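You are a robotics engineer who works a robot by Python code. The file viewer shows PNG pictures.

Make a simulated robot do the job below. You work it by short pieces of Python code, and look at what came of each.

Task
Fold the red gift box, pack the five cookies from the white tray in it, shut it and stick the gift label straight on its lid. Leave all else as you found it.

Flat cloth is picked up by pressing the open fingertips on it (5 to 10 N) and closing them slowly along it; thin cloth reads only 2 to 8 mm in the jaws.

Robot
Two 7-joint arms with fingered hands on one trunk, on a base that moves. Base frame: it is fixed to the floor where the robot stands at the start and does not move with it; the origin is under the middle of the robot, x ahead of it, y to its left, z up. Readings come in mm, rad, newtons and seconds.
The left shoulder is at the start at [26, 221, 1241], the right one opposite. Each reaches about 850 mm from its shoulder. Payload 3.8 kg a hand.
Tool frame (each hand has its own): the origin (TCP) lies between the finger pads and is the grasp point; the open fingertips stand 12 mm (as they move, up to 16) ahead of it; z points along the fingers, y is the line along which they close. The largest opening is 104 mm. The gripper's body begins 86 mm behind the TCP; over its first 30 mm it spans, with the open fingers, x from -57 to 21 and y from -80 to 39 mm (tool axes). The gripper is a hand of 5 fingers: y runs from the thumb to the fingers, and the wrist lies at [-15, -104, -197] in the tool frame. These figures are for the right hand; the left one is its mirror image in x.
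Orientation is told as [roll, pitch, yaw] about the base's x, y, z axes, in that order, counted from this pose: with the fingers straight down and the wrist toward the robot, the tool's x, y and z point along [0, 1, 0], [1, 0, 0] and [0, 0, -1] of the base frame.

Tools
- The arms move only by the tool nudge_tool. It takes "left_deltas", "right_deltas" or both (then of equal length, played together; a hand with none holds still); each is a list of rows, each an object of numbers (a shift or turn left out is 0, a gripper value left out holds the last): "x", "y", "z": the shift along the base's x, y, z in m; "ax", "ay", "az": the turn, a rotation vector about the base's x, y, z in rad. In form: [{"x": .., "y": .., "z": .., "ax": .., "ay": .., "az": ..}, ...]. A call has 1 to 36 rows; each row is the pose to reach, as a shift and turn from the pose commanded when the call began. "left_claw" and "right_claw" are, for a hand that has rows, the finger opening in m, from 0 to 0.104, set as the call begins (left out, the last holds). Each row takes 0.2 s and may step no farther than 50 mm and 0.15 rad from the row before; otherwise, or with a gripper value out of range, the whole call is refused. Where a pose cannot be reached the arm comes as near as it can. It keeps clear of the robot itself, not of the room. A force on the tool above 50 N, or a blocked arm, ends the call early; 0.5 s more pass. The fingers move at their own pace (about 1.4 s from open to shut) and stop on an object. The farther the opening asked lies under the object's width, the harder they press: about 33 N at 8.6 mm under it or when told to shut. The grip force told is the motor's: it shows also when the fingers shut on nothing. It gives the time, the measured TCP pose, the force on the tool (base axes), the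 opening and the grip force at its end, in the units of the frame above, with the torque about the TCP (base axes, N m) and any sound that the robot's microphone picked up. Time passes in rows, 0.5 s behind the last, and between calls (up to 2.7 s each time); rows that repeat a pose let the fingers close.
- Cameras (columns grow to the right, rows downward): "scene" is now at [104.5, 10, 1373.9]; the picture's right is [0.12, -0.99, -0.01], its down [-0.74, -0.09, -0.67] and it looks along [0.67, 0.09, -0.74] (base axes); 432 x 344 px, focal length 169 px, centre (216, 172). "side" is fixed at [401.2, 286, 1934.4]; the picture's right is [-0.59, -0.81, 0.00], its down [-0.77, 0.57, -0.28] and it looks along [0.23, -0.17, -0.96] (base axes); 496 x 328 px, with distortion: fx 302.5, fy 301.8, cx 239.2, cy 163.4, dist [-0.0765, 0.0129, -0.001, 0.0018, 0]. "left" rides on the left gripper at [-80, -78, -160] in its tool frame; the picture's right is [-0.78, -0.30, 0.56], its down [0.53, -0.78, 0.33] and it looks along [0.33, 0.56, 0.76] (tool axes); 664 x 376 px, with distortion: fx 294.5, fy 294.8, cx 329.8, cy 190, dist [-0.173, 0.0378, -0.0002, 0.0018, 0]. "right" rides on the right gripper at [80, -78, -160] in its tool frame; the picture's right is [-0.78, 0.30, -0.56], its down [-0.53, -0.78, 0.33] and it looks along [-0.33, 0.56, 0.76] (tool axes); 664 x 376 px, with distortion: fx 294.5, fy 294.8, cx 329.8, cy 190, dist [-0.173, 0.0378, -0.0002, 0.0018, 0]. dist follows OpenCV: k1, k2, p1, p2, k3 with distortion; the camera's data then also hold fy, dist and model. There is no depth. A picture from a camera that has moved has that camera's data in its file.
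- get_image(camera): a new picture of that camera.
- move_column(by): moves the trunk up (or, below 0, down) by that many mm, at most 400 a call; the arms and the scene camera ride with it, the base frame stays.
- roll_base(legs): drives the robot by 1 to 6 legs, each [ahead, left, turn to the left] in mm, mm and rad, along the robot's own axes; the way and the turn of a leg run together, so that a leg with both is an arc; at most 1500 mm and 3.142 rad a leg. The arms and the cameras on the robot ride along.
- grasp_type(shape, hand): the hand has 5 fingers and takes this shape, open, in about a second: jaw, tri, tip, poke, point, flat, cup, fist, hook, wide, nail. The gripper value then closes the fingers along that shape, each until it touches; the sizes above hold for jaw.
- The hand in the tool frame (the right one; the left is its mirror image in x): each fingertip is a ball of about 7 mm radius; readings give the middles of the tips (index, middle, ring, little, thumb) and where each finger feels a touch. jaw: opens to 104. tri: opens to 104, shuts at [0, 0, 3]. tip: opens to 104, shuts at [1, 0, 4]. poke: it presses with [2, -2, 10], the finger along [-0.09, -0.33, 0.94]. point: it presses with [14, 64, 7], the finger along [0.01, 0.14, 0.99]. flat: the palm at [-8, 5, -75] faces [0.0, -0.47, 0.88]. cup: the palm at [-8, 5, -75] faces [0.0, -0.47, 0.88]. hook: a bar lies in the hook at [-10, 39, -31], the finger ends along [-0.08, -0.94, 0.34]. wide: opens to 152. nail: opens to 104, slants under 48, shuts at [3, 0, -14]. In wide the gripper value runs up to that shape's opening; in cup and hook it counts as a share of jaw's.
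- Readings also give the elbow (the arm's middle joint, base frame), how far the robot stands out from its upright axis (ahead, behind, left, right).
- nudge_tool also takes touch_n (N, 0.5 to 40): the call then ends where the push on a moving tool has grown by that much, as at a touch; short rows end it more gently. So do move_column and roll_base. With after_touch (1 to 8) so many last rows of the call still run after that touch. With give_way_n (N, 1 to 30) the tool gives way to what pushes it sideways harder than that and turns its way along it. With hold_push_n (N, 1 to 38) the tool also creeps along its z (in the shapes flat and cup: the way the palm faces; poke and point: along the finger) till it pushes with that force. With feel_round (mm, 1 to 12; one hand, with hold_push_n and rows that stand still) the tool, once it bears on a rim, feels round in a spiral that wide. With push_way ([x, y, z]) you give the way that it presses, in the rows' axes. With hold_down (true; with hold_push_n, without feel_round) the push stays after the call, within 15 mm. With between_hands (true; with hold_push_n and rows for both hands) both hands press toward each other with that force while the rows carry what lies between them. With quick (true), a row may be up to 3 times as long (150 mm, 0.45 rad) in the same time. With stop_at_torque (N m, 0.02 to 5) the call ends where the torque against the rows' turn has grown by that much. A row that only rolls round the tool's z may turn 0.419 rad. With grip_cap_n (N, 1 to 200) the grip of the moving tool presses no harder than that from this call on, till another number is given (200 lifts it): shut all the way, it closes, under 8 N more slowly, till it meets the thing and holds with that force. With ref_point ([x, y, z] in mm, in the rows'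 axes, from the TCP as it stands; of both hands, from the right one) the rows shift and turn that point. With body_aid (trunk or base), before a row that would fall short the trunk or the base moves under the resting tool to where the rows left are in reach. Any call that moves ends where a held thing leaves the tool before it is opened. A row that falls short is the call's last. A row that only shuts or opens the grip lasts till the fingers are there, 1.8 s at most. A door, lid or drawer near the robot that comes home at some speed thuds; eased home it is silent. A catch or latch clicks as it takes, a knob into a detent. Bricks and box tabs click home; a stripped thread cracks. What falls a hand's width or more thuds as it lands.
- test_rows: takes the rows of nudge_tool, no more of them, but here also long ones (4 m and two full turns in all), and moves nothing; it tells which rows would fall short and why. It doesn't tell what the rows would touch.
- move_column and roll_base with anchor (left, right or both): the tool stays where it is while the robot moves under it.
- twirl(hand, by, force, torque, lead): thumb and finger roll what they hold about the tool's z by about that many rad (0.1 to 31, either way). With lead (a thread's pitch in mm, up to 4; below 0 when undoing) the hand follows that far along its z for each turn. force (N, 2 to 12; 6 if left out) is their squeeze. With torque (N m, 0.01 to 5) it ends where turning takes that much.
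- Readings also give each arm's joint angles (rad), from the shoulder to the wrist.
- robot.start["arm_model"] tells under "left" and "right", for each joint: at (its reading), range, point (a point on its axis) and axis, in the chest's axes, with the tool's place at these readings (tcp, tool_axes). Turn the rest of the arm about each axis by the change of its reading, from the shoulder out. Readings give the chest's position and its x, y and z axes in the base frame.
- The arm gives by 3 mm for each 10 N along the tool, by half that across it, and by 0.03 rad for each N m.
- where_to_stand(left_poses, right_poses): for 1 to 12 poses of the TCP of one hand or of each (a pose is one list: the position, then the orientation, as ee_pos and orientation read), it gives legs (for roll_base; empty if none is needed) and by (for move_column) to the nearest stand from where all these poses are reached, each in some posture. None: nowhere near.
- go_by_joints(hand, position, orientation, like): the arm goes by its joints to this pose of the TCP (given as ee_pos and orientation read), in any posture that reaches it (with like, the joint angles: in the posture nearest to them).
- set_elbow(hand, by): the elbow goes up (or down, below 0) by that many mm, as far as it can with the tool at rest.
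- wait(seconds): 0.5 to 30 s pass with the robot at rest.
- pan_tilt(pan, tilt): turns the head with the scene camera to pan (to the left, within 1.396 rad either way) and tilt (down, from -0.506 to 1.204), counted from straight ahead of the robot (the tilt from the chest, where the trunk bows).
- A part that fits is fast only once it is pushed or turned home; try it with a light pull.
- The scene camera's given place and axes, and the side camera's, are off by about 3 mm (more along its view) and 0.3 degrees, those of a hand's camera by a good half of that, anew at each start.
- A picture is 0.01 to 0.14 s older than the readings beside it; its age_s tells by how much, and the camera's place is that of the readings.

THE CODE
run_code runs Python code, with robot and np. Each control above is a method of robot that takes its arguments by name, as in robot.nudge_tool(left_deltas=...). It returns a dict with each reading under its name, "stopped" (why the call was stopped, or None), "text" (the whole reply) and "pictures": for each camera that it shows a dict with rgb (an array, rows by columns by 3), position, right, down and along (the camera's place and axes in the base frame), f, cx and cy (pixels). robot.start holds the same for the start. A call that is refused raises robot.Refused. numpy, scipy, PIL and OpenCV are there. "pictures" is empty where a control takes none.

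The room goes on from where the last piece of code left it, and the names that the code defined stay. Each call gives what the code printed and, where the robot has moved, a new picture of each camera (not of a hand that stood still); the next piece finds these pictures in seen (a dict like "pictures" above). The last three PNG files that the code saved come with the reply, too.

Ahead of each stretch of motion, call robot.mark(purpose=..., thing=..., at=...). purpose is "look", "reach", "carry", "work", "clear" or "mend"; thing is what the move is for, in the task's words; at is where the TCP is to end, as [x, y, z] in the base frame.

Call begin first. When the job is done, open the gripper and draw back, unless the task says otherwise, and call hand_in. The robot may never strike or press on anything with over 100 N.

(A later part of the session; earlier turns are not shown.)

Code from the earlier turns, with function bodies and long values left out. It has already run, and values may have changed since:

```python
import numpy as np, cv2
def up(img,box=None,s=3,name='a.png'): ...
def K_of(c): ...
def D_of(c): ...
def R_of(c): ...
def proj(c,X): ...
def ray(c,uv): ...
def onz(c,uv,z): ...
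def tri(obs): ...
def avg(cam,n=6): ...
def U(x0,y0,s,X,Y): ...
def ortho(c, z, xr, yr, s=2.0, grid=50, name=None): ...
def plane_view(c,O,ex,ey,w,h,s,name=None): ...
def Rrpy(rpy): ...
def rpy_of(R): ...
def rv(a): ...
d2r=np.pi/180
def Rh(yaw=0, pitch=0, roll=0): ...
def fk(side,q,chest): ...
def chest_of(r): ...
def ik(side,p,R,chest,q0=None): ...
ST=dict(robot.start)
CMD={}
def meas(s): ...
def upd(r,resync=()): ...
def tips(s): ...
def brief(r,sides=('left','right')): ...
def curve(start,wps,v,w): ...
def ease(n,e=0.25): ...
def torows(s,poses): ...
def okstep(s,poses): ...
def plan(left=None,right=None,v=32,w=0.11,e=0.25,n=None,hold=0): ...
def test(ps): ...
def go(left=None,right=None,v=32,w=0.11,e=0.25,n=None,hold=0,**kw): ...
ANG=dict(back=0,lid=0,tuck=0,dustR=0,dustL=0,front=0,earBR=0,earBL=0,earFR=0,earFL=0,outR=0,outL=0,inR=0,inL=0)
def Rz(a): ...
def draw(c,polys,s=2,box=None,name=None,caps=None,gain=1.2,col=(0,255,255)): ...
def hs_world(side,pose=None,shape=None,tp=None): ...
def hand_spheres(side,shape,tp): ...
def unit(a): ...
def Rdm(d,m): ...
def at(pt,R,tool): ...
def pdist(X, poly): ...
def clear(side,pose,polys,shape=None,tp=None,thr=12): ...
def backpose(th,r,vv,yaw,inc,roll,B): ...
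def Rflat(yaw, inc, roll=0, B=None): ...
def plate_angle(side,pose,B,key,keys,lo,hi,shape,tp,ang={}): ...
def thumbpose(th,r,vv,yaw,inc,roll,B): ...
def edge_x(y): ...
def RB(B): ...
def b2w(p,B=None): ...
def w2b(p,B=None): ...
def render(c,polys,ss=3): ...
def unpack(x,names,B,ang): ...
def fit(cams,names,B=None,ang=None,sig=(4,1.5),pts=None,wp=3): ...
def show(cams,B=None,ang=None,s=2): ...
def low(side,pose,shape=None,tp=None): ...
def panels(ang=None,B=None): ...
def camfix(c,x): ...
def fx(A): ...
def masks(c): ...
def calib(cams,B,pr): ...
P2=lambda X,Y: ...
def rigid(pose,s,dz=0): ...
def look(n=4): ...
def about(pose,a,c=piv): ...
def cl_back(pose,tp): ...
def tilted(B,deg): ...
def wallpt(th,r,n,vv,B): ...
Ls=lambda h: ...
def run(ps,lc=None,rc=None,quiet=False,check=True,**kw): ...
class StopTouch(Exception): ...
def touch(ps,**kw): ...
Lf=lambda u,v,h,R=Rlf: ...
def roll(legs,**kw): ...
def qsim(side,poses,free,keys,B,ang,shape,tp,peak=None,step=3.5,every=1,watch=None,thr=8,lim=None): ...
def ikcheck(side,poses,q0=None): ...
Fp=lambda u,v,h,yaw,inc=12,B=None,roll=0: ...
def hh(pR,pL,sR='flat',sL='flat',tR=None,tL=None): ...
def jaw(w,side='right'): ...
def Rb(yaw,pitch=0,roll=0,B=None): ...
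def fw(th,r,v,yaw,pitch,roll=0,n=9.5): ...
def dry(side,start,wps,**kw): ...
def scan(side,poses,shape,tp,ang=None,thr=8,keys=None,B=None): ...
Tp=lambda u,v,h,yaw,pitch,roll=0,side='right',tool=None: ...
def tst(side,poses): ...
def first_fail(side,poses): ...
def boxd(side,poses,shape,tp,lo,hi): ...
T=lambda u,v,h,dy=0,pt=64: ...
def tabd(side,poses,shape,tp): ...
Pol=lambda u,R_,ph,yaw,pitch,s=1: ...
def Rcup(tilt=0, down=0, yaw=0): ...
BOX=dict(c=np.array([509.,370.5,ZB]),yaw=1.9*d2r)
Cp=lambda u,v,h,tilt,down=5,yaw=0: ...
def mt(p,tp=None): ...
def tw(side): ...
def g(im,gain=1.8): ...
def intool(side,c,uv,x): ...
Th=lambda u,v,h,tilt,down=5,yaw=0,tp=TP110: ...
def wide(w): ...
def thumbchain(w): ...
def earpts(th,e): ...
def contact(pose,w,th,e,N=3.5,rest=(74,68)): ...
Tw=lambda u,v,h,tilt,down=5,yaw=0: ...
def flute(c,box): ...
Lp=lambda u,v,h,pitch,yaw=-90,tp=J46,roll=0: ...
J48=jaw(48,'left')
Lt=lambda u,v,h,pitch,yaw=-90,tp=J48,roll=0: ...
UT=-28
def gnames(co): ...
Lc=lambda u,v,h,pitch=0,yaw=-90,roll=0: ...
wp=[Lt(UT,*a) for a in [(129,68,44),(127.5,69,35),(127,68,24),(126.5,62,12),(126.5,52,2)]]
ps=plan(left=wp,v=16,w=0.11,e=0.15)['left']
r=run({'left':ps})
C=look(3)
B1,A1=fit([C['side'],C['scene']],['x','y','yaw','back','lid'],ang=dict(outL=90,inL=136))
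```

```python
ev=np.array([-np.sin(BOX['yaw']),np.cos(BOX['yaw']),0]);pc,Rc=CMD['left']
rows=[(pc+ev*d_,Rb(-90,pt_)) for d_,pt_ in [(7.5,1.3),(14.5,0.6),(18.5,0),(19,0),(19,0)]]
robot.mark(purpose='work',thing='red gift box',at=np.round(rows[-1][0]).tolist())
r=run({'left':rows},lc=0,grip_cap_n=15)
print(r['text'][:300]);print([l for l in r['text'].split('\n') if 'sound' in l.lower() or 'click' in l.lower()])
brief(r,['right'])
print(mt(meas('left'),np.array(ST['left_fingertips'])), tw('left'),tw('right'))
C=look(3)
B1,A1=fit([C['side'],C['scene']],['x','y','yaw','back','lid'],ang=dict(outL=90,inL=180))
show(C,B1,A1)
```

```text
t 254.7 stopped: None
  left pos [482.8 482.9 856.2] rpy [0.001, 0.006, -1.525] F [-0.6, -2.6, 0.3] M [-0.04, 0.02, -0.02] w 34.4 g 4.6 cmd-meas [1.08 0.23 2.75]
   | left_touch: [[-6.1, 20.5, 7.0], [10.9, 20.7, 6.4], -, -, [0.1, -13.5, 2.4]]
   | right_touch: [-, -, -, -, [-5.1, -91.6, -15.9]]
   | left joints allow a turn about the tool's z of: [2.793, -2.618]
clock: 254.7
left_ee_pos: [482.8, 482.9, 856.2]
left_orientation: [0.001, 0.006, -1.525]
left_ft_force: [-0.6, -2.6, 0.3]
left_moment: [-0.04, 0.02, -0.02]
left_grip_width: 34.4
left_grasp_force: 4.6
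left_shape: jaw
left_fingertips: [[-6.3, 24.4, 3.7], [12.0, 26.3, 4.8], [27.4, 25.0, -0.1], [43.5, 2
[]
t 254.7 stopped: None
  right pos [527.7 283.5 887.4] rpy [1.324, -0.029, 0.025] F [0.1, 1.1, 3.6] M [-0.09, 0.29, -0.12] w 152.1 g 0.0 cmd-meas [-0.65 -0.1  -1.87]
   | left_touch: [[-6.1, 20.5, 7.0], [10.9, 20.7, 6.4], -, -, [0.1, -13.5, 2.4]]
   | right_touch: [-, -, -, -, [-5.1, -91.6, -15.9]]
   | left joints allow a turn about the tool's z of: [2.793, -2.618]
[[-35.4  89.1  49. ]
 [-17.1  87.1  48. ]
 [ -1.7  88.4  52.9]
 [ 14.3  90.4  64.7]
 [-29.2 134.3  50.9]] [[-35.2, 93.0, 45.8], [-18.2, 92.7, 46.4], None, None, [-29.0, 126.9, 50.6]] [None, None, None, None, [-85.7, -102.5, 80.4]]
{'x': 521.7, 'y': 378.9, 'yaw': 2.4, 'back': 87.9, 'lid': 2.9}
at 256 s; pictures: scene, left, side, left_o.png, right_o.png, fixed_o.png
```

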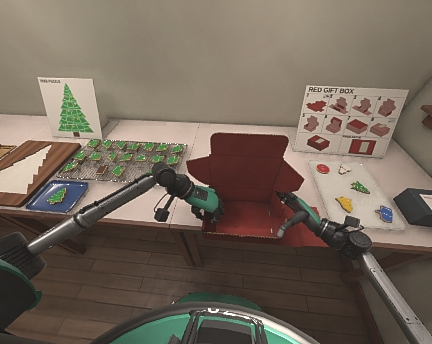

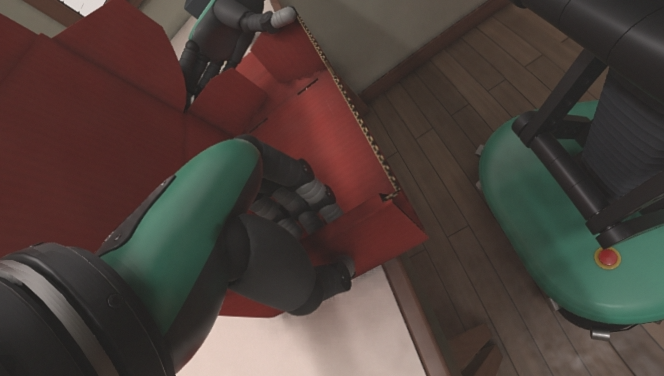

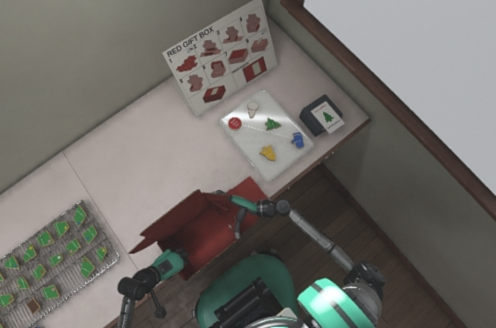

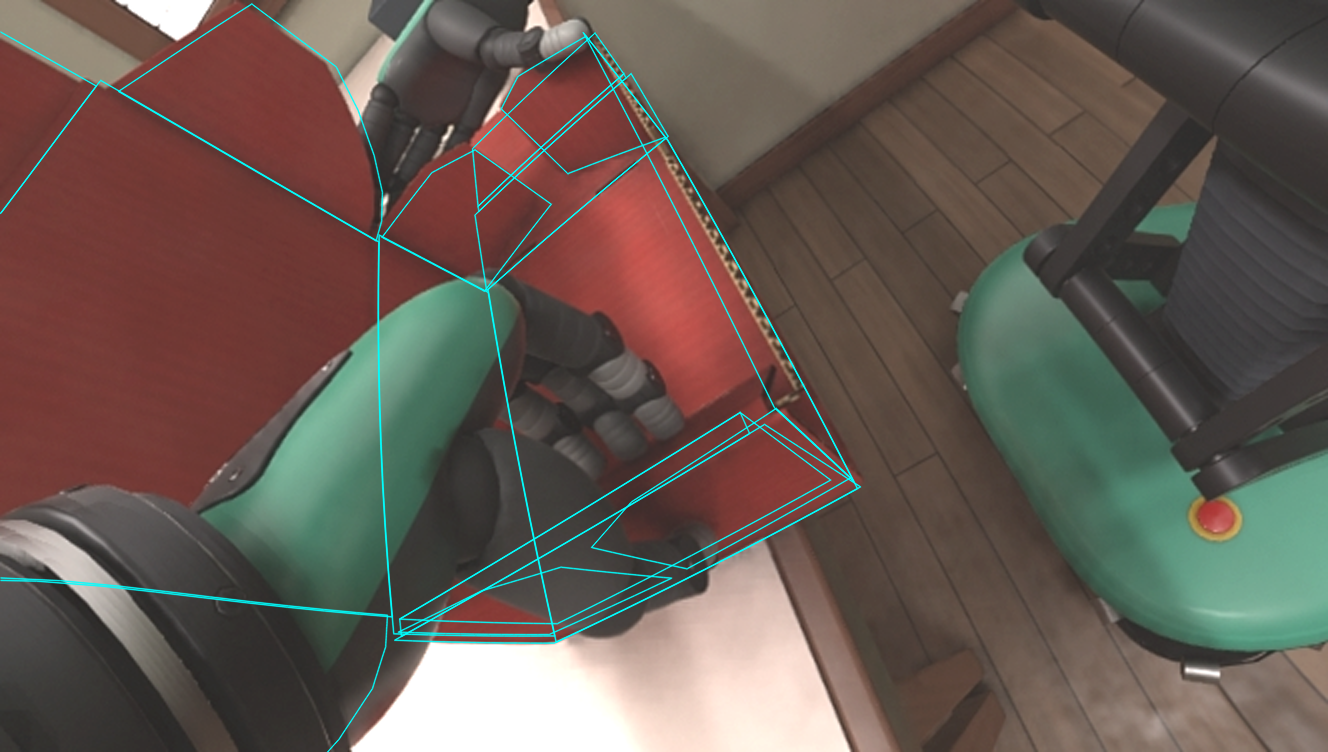

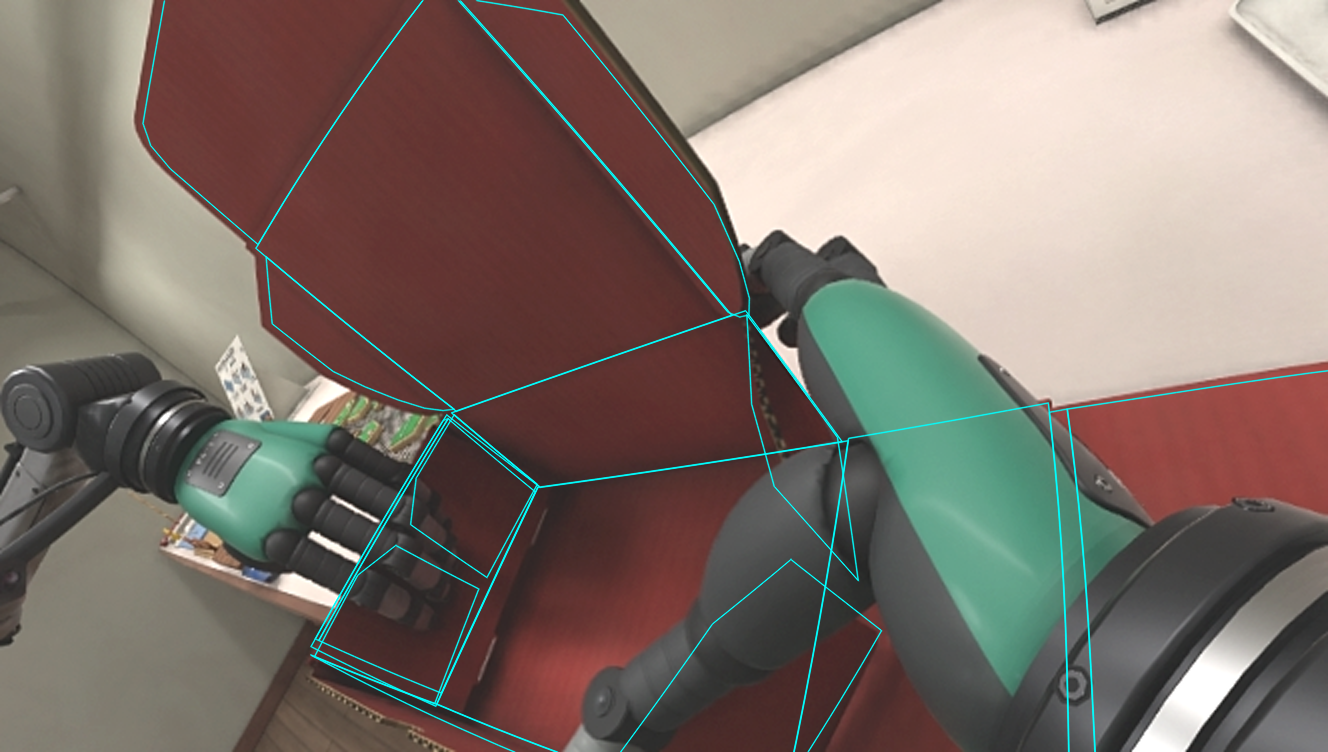

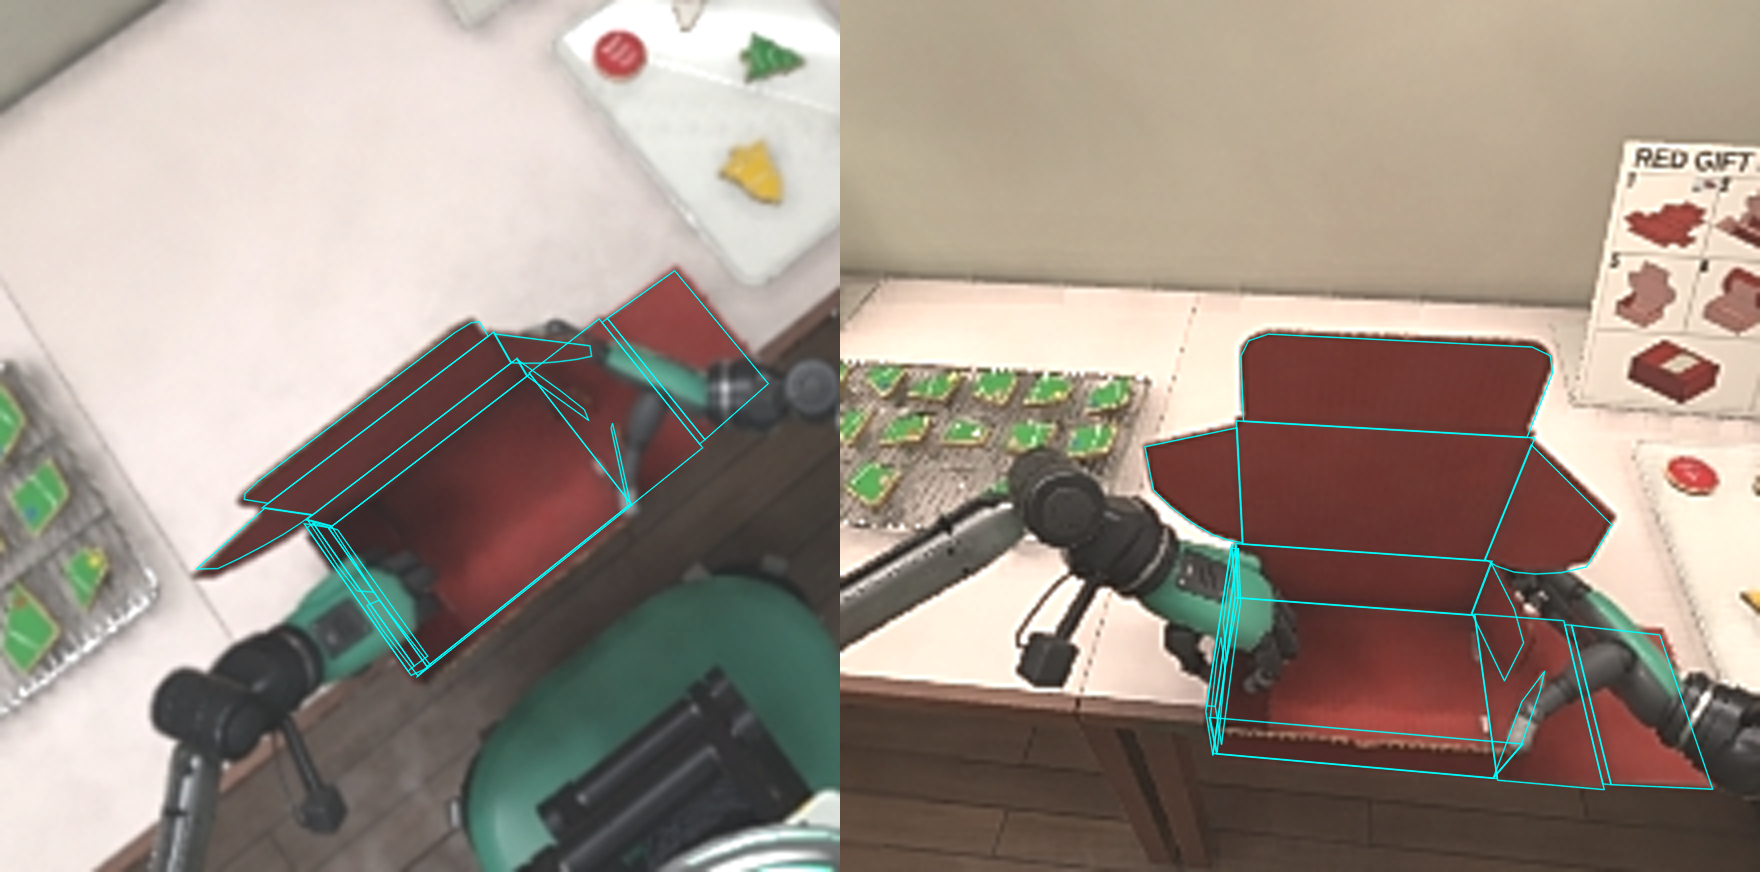

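```python
r=robot.get_image(camera='right');print(r['text'][:1500]);print(r.keys())
C=look(4)
up(np.clip(C['right']['rgb']*2.8,0,255).astype(np.uint8),(100,180,310,376),5,'c.png')
up(np.clip(C['left']['rgb']*2.0,0,255).astype(np.uint8),(230,120,450,330),5,'a.png')
```

```text
taken
dict_keys(['stopped', 'text', 'taken', 'pictures'])
at 256 s; pictures: c.png, a.png
```

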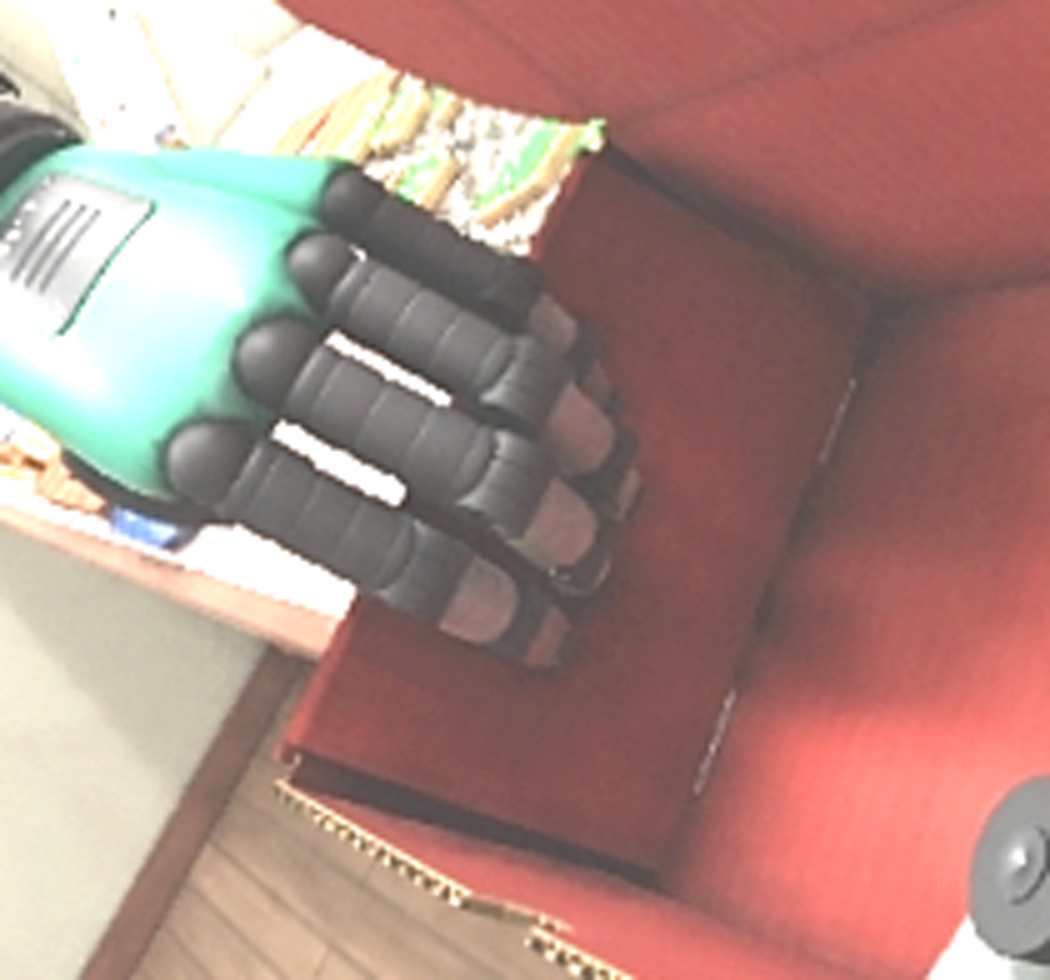

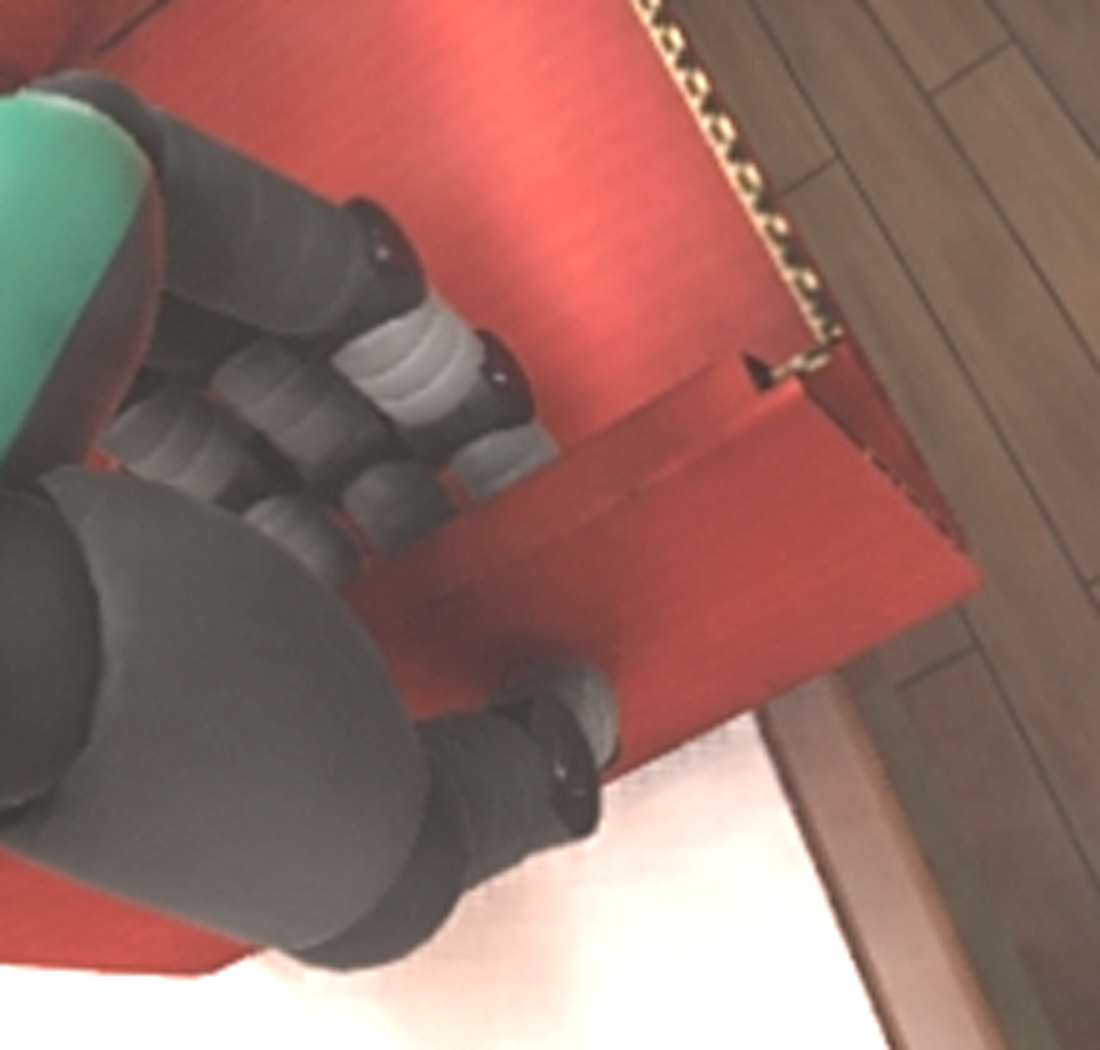

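```python
r=robot.wait(seconds=0.5);upd(r);print(r['text'][:1800])
print(mt(meas('left'),np.array(ST['left_fingertips'])), tw('left'),tw('right'))
C=look(4)
B1,A1=fit([C['side'],C['scene']],['x','y','yaw','back','lid'],ang=dict(outL=90,inL=170))
draw(C['right'],{k:v for k,v in panels(A1,B1).items() if k in('outL','inL','brL','base')},5,box=(100,180,310,376),name='c.png',gain=2.6)
draw(C['scene'],{k:v for k,v in panels(A1,B1).items() if k in('base',)},12,box=(190,165,300,250),name='b.png',gain=1.8)
```

```text
clock: 256.7
left_ee_pos: [483.2, 483.0, 856.4]
left_orientation: [0.001, 0.006, -1.523]
left_ft_force: [0.2, 1.4, 0.7]
left_mean force: [0.19, 2.33, 0.31]
left_moment: [-0.04, -0.01, 0.02]
left_grip_width: 20.5
left_grasp_force: 14.9
left_shape: jaw
left_fingertips: [[-6.4, 16.8, 4.1], [10.7, 17.1, 2.7], [26.7, 22.7, 0.3], [43.5, 14.4, -12.5], [0.1, -12.8, 2.0]]
left_touch: [[-6.1, 12.0, 5.1], [10.9, 11.9, 4.4], -, -, [-0.2, -8.5, 1.8]]
left_joint angles: [0.45, 0.744, -0.77, 1.963, 1.232, -1.201, -0.761]
left_elbow: [254.5, 813.3, 1036.6]
right_ee_pos: [527.8, 281.4, 885.8]
right_orientation: [1.326, -0.029, 0.029]
right_ft_force: [0.2, -1.2, 1.8]
right_mean force: [-0.48, -0.35, 2.44]
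right_moment: [-0.08, 0.2, 0.07]
right_grip_width: 152.1
right_grasp_force: 0.0
right_shape: wide
right_fingertips: [[6.4, 82.9, -14.8], [-11.2, 83.2, -13.5], [-27.1, 82.9, -16.8], [-46.1, 77.4, -37.7], [-1.8, -84.2, -17.6]]
right_touch: [-, -, -, -, [-5.8, -91.6, -17.3]]
right_joint angles: [-0.237, 0.531, -0.07, 1.78, 1.95, -0.747, -0.194]
right_elbow: [109.3, 43.7, 989.6]
trunk travel left (down, up): [-314.0, 143.0]
robot x, y, heading: [122.0, 411.0, 0.012]
stands out: [499.0, 337.0, 482.0, 436.0]
chest position: [110.8, 408.6, 1242.7]
chest axes: [[0.9984, 0.0109, -0.0552], [-0.011, 0.9999, -0.0002], [0.0552, 0.0008, 0.9985]]
head pan, tilt: [0.122, 0.78]
[[-35.1  96.7  48.9]
 [-18.   96.4  50.3]
 [ -2.   90.8  52.7]
 [ 14.8  99.   65.6]
 [-28.6 126.3  51.2]] [[-34.8, 101.5, 47.9], [-17.8, 101.6, 48.6], None, None, [-28.9, 122.0, 51.4]] [None, None, None, None, [-85.7, -106.4, 78.4]]
{'x': 526.1, 'y': 375.3, 'yaw': 1.5, 'back': 86.2, 'lid': 6.9}
at 257 s; pictures: scene, left, side, c.png, b.png
```

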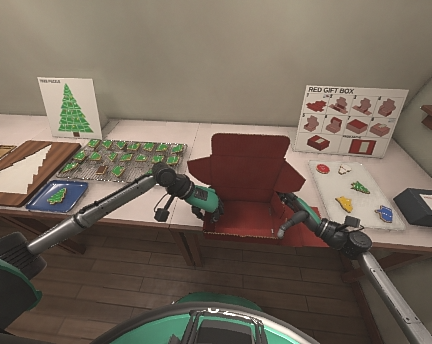

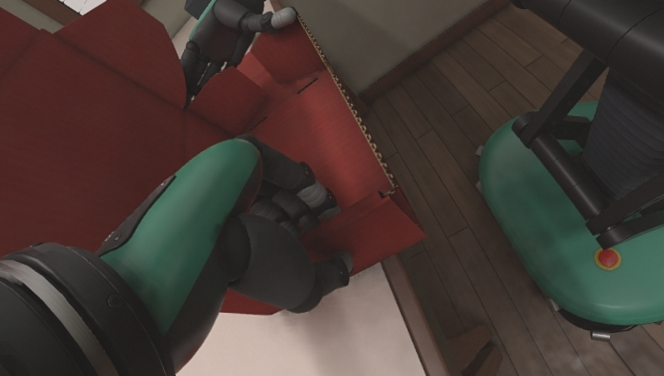

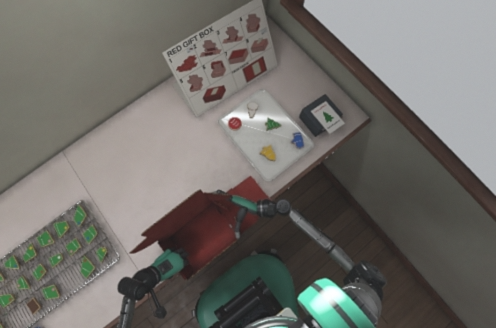

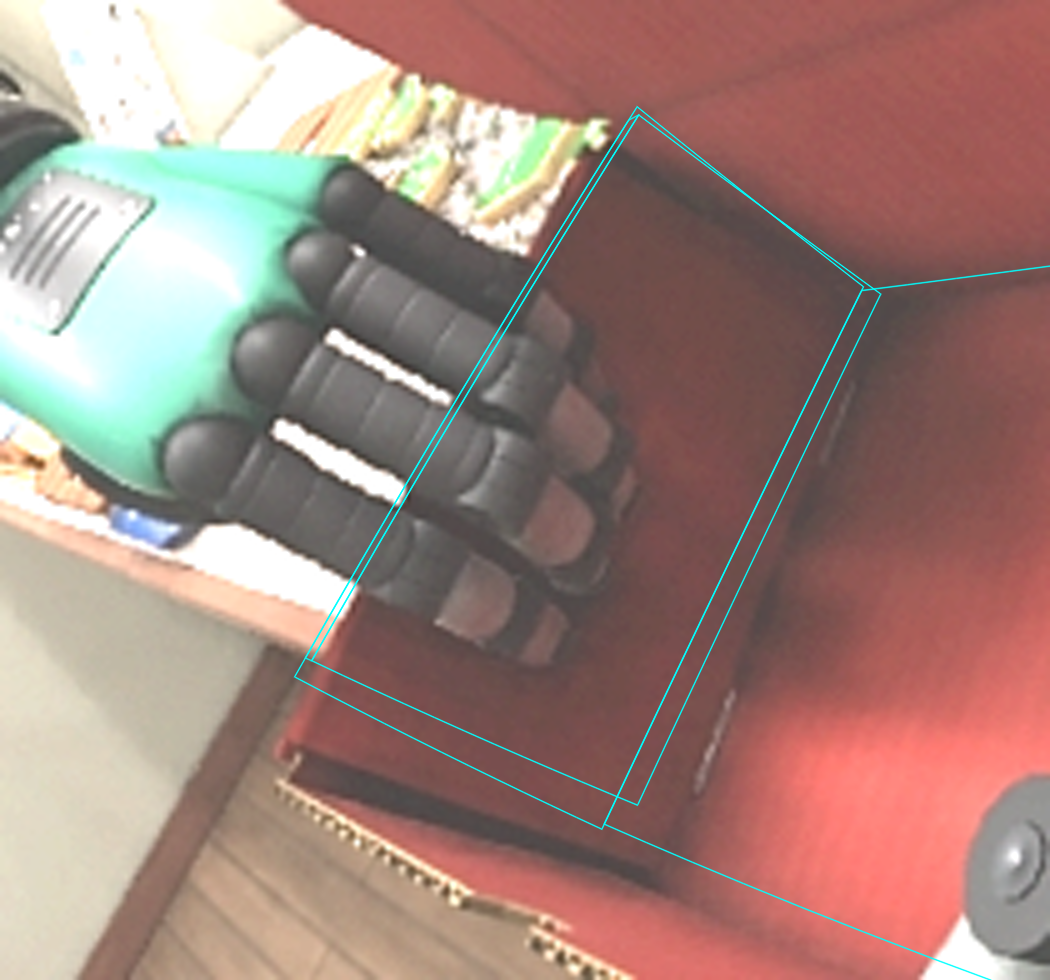

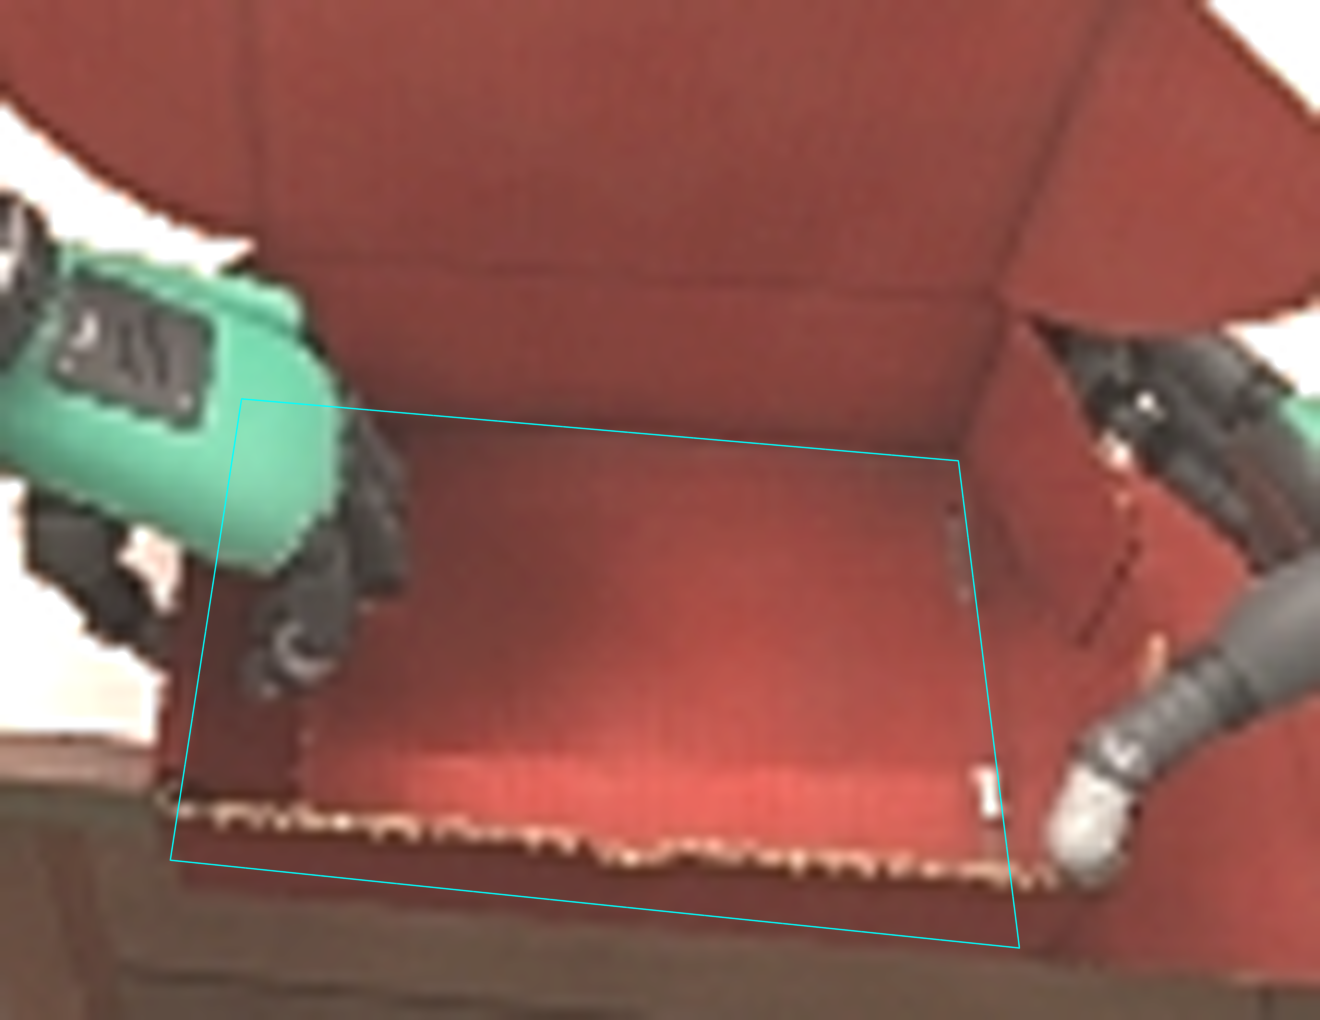

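```python
px=lambda p,o,s:np.array(p,float)/s+np.array(o)-0.5
def rayp(c,uv): return np.array(c['position'],float),np.ravel(ray(c,uv))
def hitplane(o,d,p0_,n): return o+d*((p0_-o)@n)/(d@n)
os_,d1=rayp(C['scene'],px((306,738),(190,165),12));_,d2=rayp(C['scene'],px((301,785),(190,165),12))
eu=np.array([np.cos(2.5*d2r),np.sin(2.5*d2r),0]);n_=np.cross(d1,eu)
for nm,p_ in [('corner',(662,866)),('tabF1',(699,790)),('tabF2',(733,695)),('tabB1',(824,460)),('tabB2',(853,385))]:
    o_,d_=rayp(C['right'],px(p_,(100,180),5));X_=hitplane(o_,d_,os_,n_);print(nm,np.round(w2b(X_),1))
# corners seen by two cameras
for nm,pl_,pr_ in [('outer top front',(800,378),(281,755)),('front wall top left',(835,338),(283,787)),('bridge inner front',(765,388),(297,750))]:
    X_=tri([(C['left'],px(pl_,(230,120),5)),(C['right'],px(pr_,(100,180),5))]);print(nm,np.round(w2b(X_[0] if isinstance(X_,tuple) else X_),1),X_[1] if isinstance(X_,tuple) else '')
print('bottom front-left',np.round(w2b(np.ravel(onz(C['left'],px((982,580),(230,120),5),802))),1))
print('slots',[np.round(w2b(np.ravel(onz(C['scene'],px(p_,(190,165),12),803.3))),1) for p_ in [(950,505),(962,603)]])
up(np.clip(C['left']['rgb']*2.0,0,255).astype(np.uint8),(350,160,440,250),12,'a.png')
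up(np.clip(C['right']['rgb']*3.2,0,255).astype(np.uint8),(140,290,260,376),10,'c.png')
```

```text
corner [-70.2  88.1   2. ]
tabF1 [-51.9  88.1   1.1]
tabF2 [-29.5  87.9   3.2]
tabB1 [30.5 87.4  7.3]
tabB2 [51.1 87.3  8.9]
outer top front [-81.7 120.2  80.4] [array([ 1.9, -1.2]), array([ 0.4, -1.1])]
front wall top left [-86.8 117.   77.8] [array([ 2.5, -1.7]), array([ 0.5, -1.5])]
bridge inner front [-78.5 118.2  78.8] [array([ 3.4, -2. ]), array([ 0.6, -1.9])]
bottom front-left [-74.2 121.3  -1.3]
slots [array([  67.2, -110.5,    0. ]), array([  32.6, -109.8,    0. ])]
at 257 s; pictures: a.png, c.png
```

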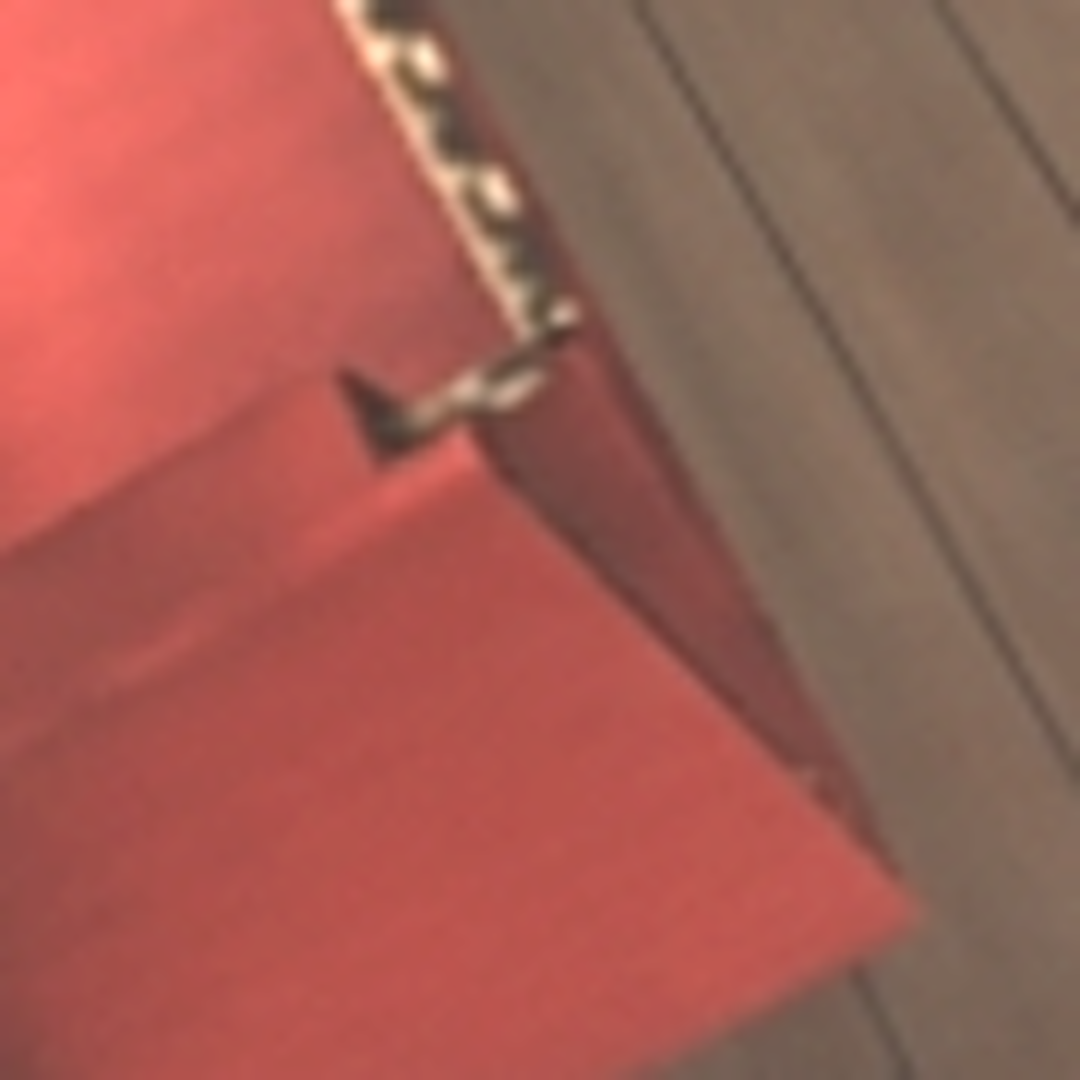

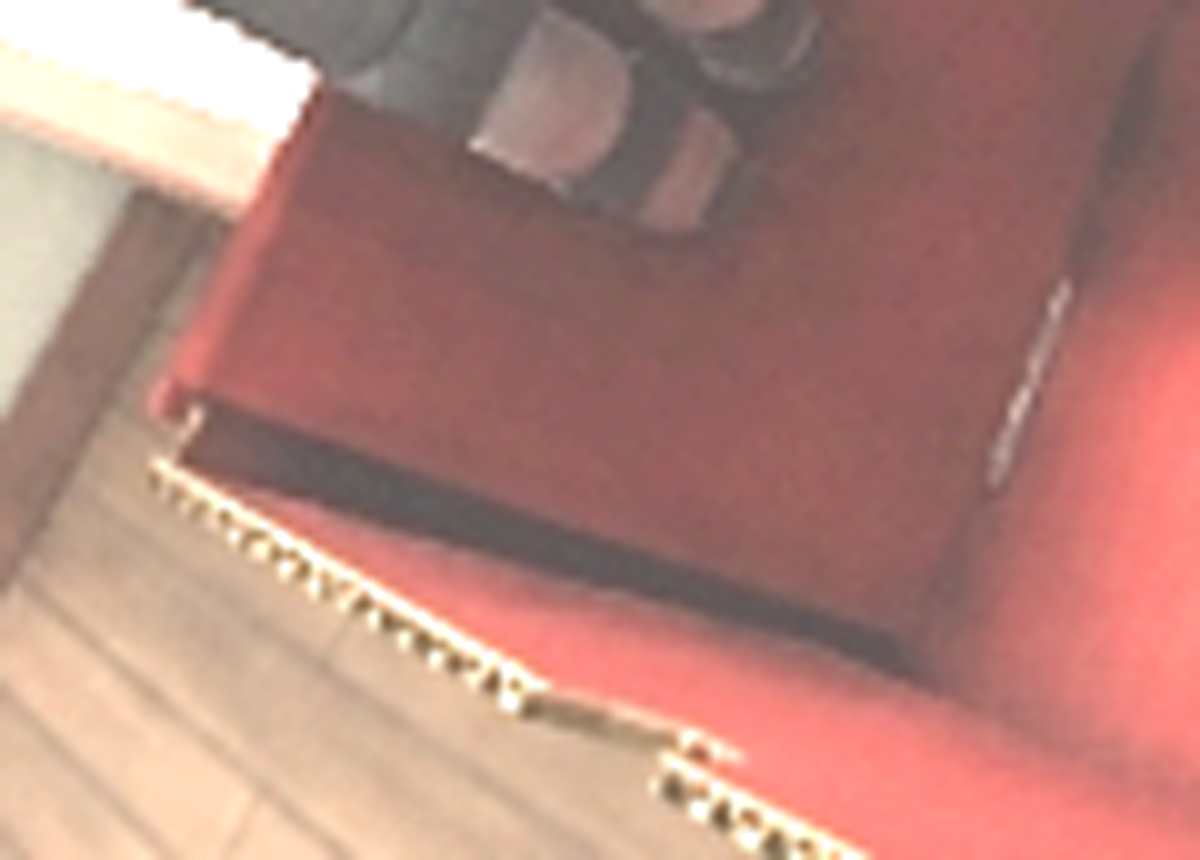

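```python
pc,Rc=CMD['left']
robot.mark(purpose='work',thing='red gift box',at=np.round(pc).tolist())
r=run({'left':[(pc+ev*1,Rc),(pc+ev*2,Rc),(pc+ev*2,Rc),(pc+ev*2,Rc),(pc+ev*2,Rc)]},lc=0,grip_cap_n=32)
snd=lambda r:[l for l in r['text'].split('\n') if any(w in l.lower() for w in('sound','click','heard','thud','crack'))]
print(snd(r));brief(r,['right'])
print(mt(meas('left'),np.array(ST['left_fingertips'])), tw('left'),tw('right'))
C=look(3)
up(np.clip(C['right']['rgb']*2.8,0,255).astype(np.uint8),(100,180,310,376),5,'c.png')
up(np.clip(C['left']['rgb']*2.0,0,255).astype(np.uint8),(230,120,450,330),5,'a.png')
```

```text
t 258.2 stopped: None
  left pos [483.4 486.3 857.2] rpy [0.001, 0.005, -1.525] F [-1.0, 1.9, 0.3] M [-0.07, -0.01, -0.09] w 14.7 g 30.9 cmd-meas [ 0.39 -1.17  1.75]
   | left_mean force: [-0.04, 0.47, 0.08]
   | left_touch: [[-6.7, 11.4, 4.6], [10.8, 10.9, 5.2], [27.2, 10.2, 0.7], [43.6, 7.6, -11.1], [0.1, -7.0, 2.0]]
   | right_mean force: [-0.04, -0.83, 1.86]
   | right_touch: [-, -, -, -, [-5.6, -92.0, -18.6]]
   | left joints allow a turn about the tool's z of: [2.793, -2.618]
[]
t 258.2 stopped: None
  right pos [527.9 281.5 885.8] rpy [1.326, -0.031, 0.028] F [0.1, -0.3, 2.2] M [-0.05, 0.17, 0.03] w 152.1 g 0.0 cmd-meas [-0.85  1.9  -0.27]
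   | left_mean force: [-0.04, 0.47, 0.08]
   | left_touch: [[-6.7, 11.4, 4.6], [10.8, 10.9, 5.2], [27.2, 10.2, 0.7], [43.6, 7.6, -11.1], [0.1, -7.0, 2.0]]
   | right_mean force: [-0.04, -0.83, 1.86]
   | right_touch: [-, -, -, -, [-5.6, -92.0, -18.6]]
   | left joints allow a turn about the tool's z of: [2.793, -2.618]
[[-35.2 101.5  49.2]
 [-17.7 100.5  49.6]
 [ -1.1 100.3  54.7]
 [ 14.7 104.3  65.3]
 [-28.3 128.7  51.8]] [[-35.0, 105.4, 49.2], [-17.5, 105.9, 48.7], [-1.2, 106.5, 53.2], [15.2, 109.0, 65.0], [-28.2, 123.8, 51.9]] [None, None, None, None, [-86.0, -107.5, 78.7]]
at 259 s; pictures: scene, left, side, c.png, a.png
```

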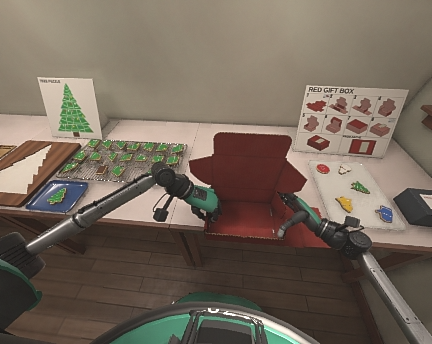

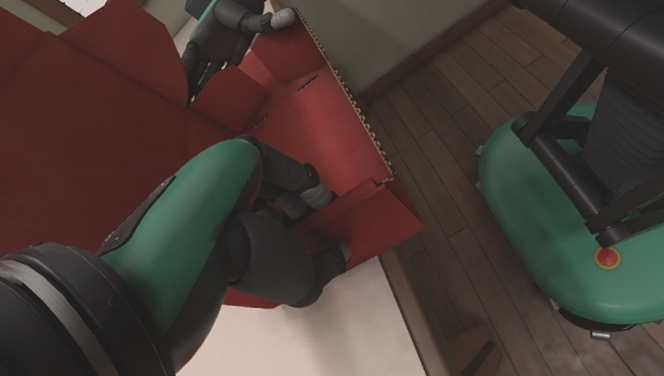

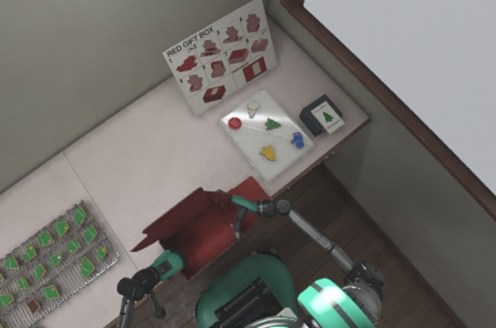

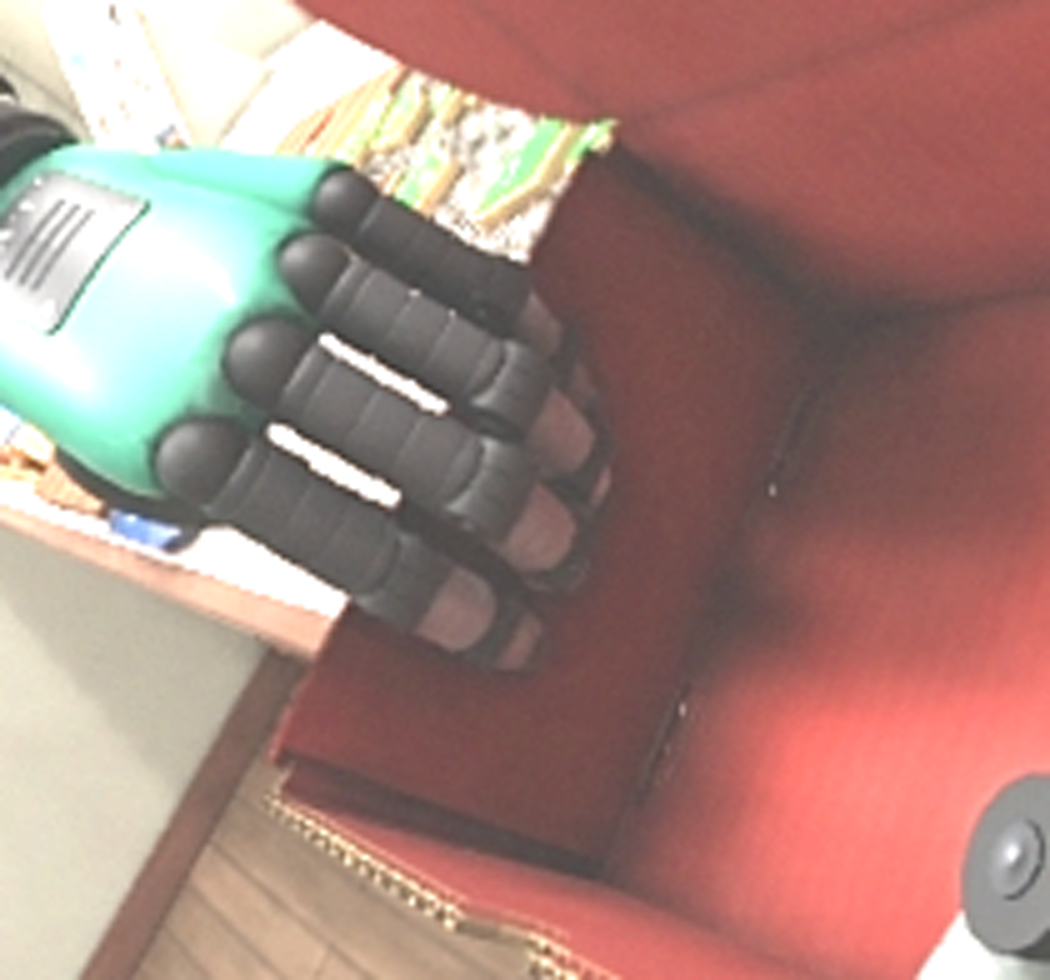

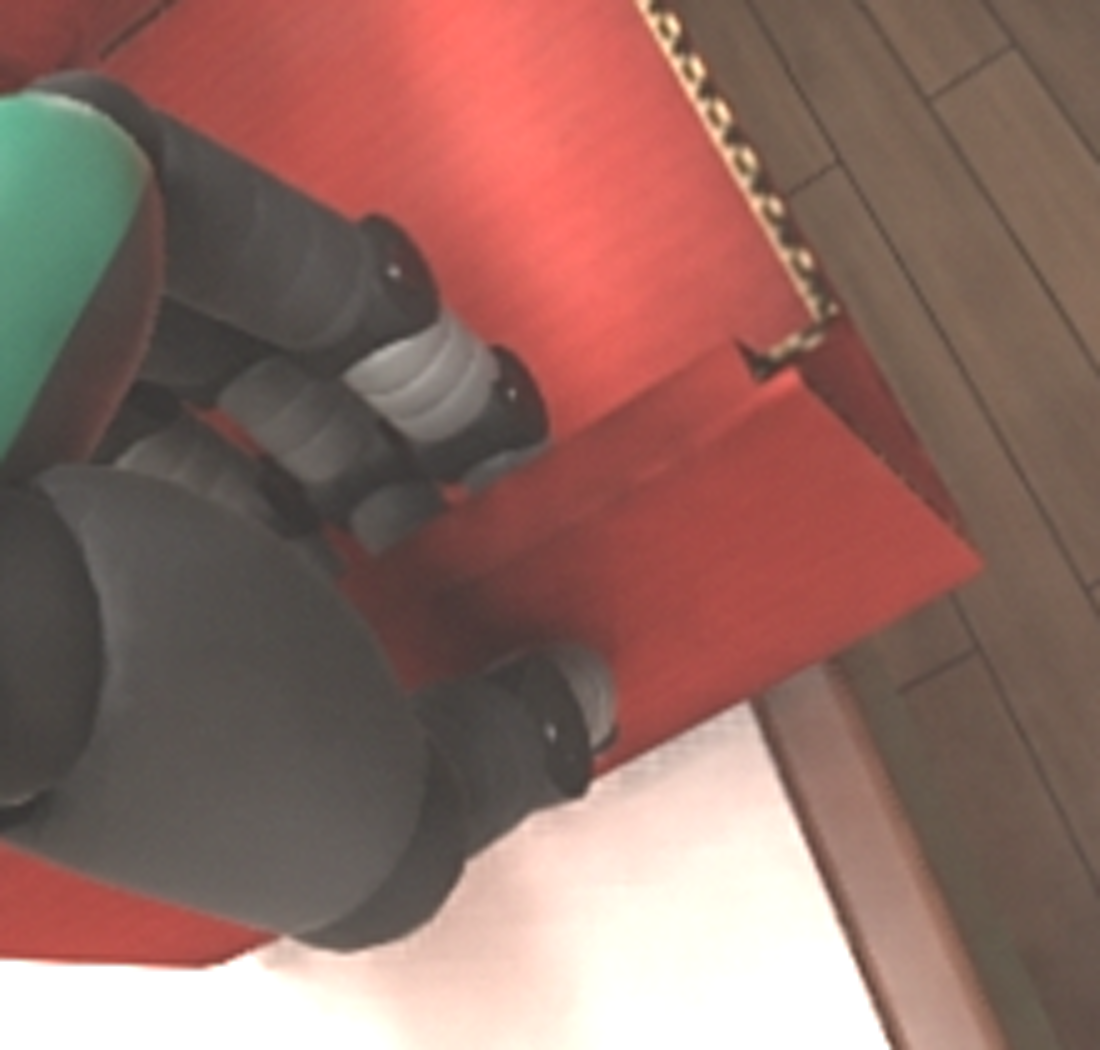

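```python
r=robot.wait(seconds=0.5);upd(r);print(snd(r));brief(r,['left']);print([k for k in r if k not in('pictures','text')])
C=look(6)
up(np.clip(C['right']['rgb']*3.0,0,255).astype(np.uint8),(190,220,310,376),8,'c.png')
up(np.clip(C['scene']['rgb']*2.2,0,255).astype(np.uint8),(195,185,255,245),14,'b.png')
```

```text
[]
t 259.3 stopped: None
  left pos [483.7 486.  857.1] rpy [0.0, 0.005, -1.52] F [0.5, -0.2, -1.2] M [-0.08, -0.03, 0.16] w 9.7 g 31.6 cmd-meas [ 0.09 -0.87  1.85]
   | left_mean force: [0.03, -0.18, 0.09]
   | left_touch: [[-13.9, 5.1, 2.6], [9.6, 4.2, 2.3], [27.0, 5.5, -1.2], [42.1, 5.6, -12.1], [-3.7, -3.3, 0.7]]
   | right_mean force: [0.03, 0.14, 0.9]
   | right_touch: [[7.6, 74.9, -17.8], -, -, -, [-10.3, -56.0, -38.8]]
['stopped', 'clock', 'left_ee_pos', 'left_orientation', 'left_ft_force', 'left_mean force', 'left_moment', 'left_grip_width', 'left_grasp_force', 'left_shape', 'left_fingertips', 'left_touch', 'left_joint angles', 'left_elbow', 'right_ee_pos', 'right_orientation', 'right_ft_force', 'right_mean force', 'right_moment', 'right_grip_width', 'right_grasp_force', 'right_shape', 'right_fingertips', 'right_touch', 'right_joint angles', 'right_elbow', 'trunk travel left (down, up)', 'robot x, y, heading', 'stands out', 'chest position', 'chest axes', 'head pan, tilt']
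at 259 s; pictures: scene, left, side, c.png, b.png
```

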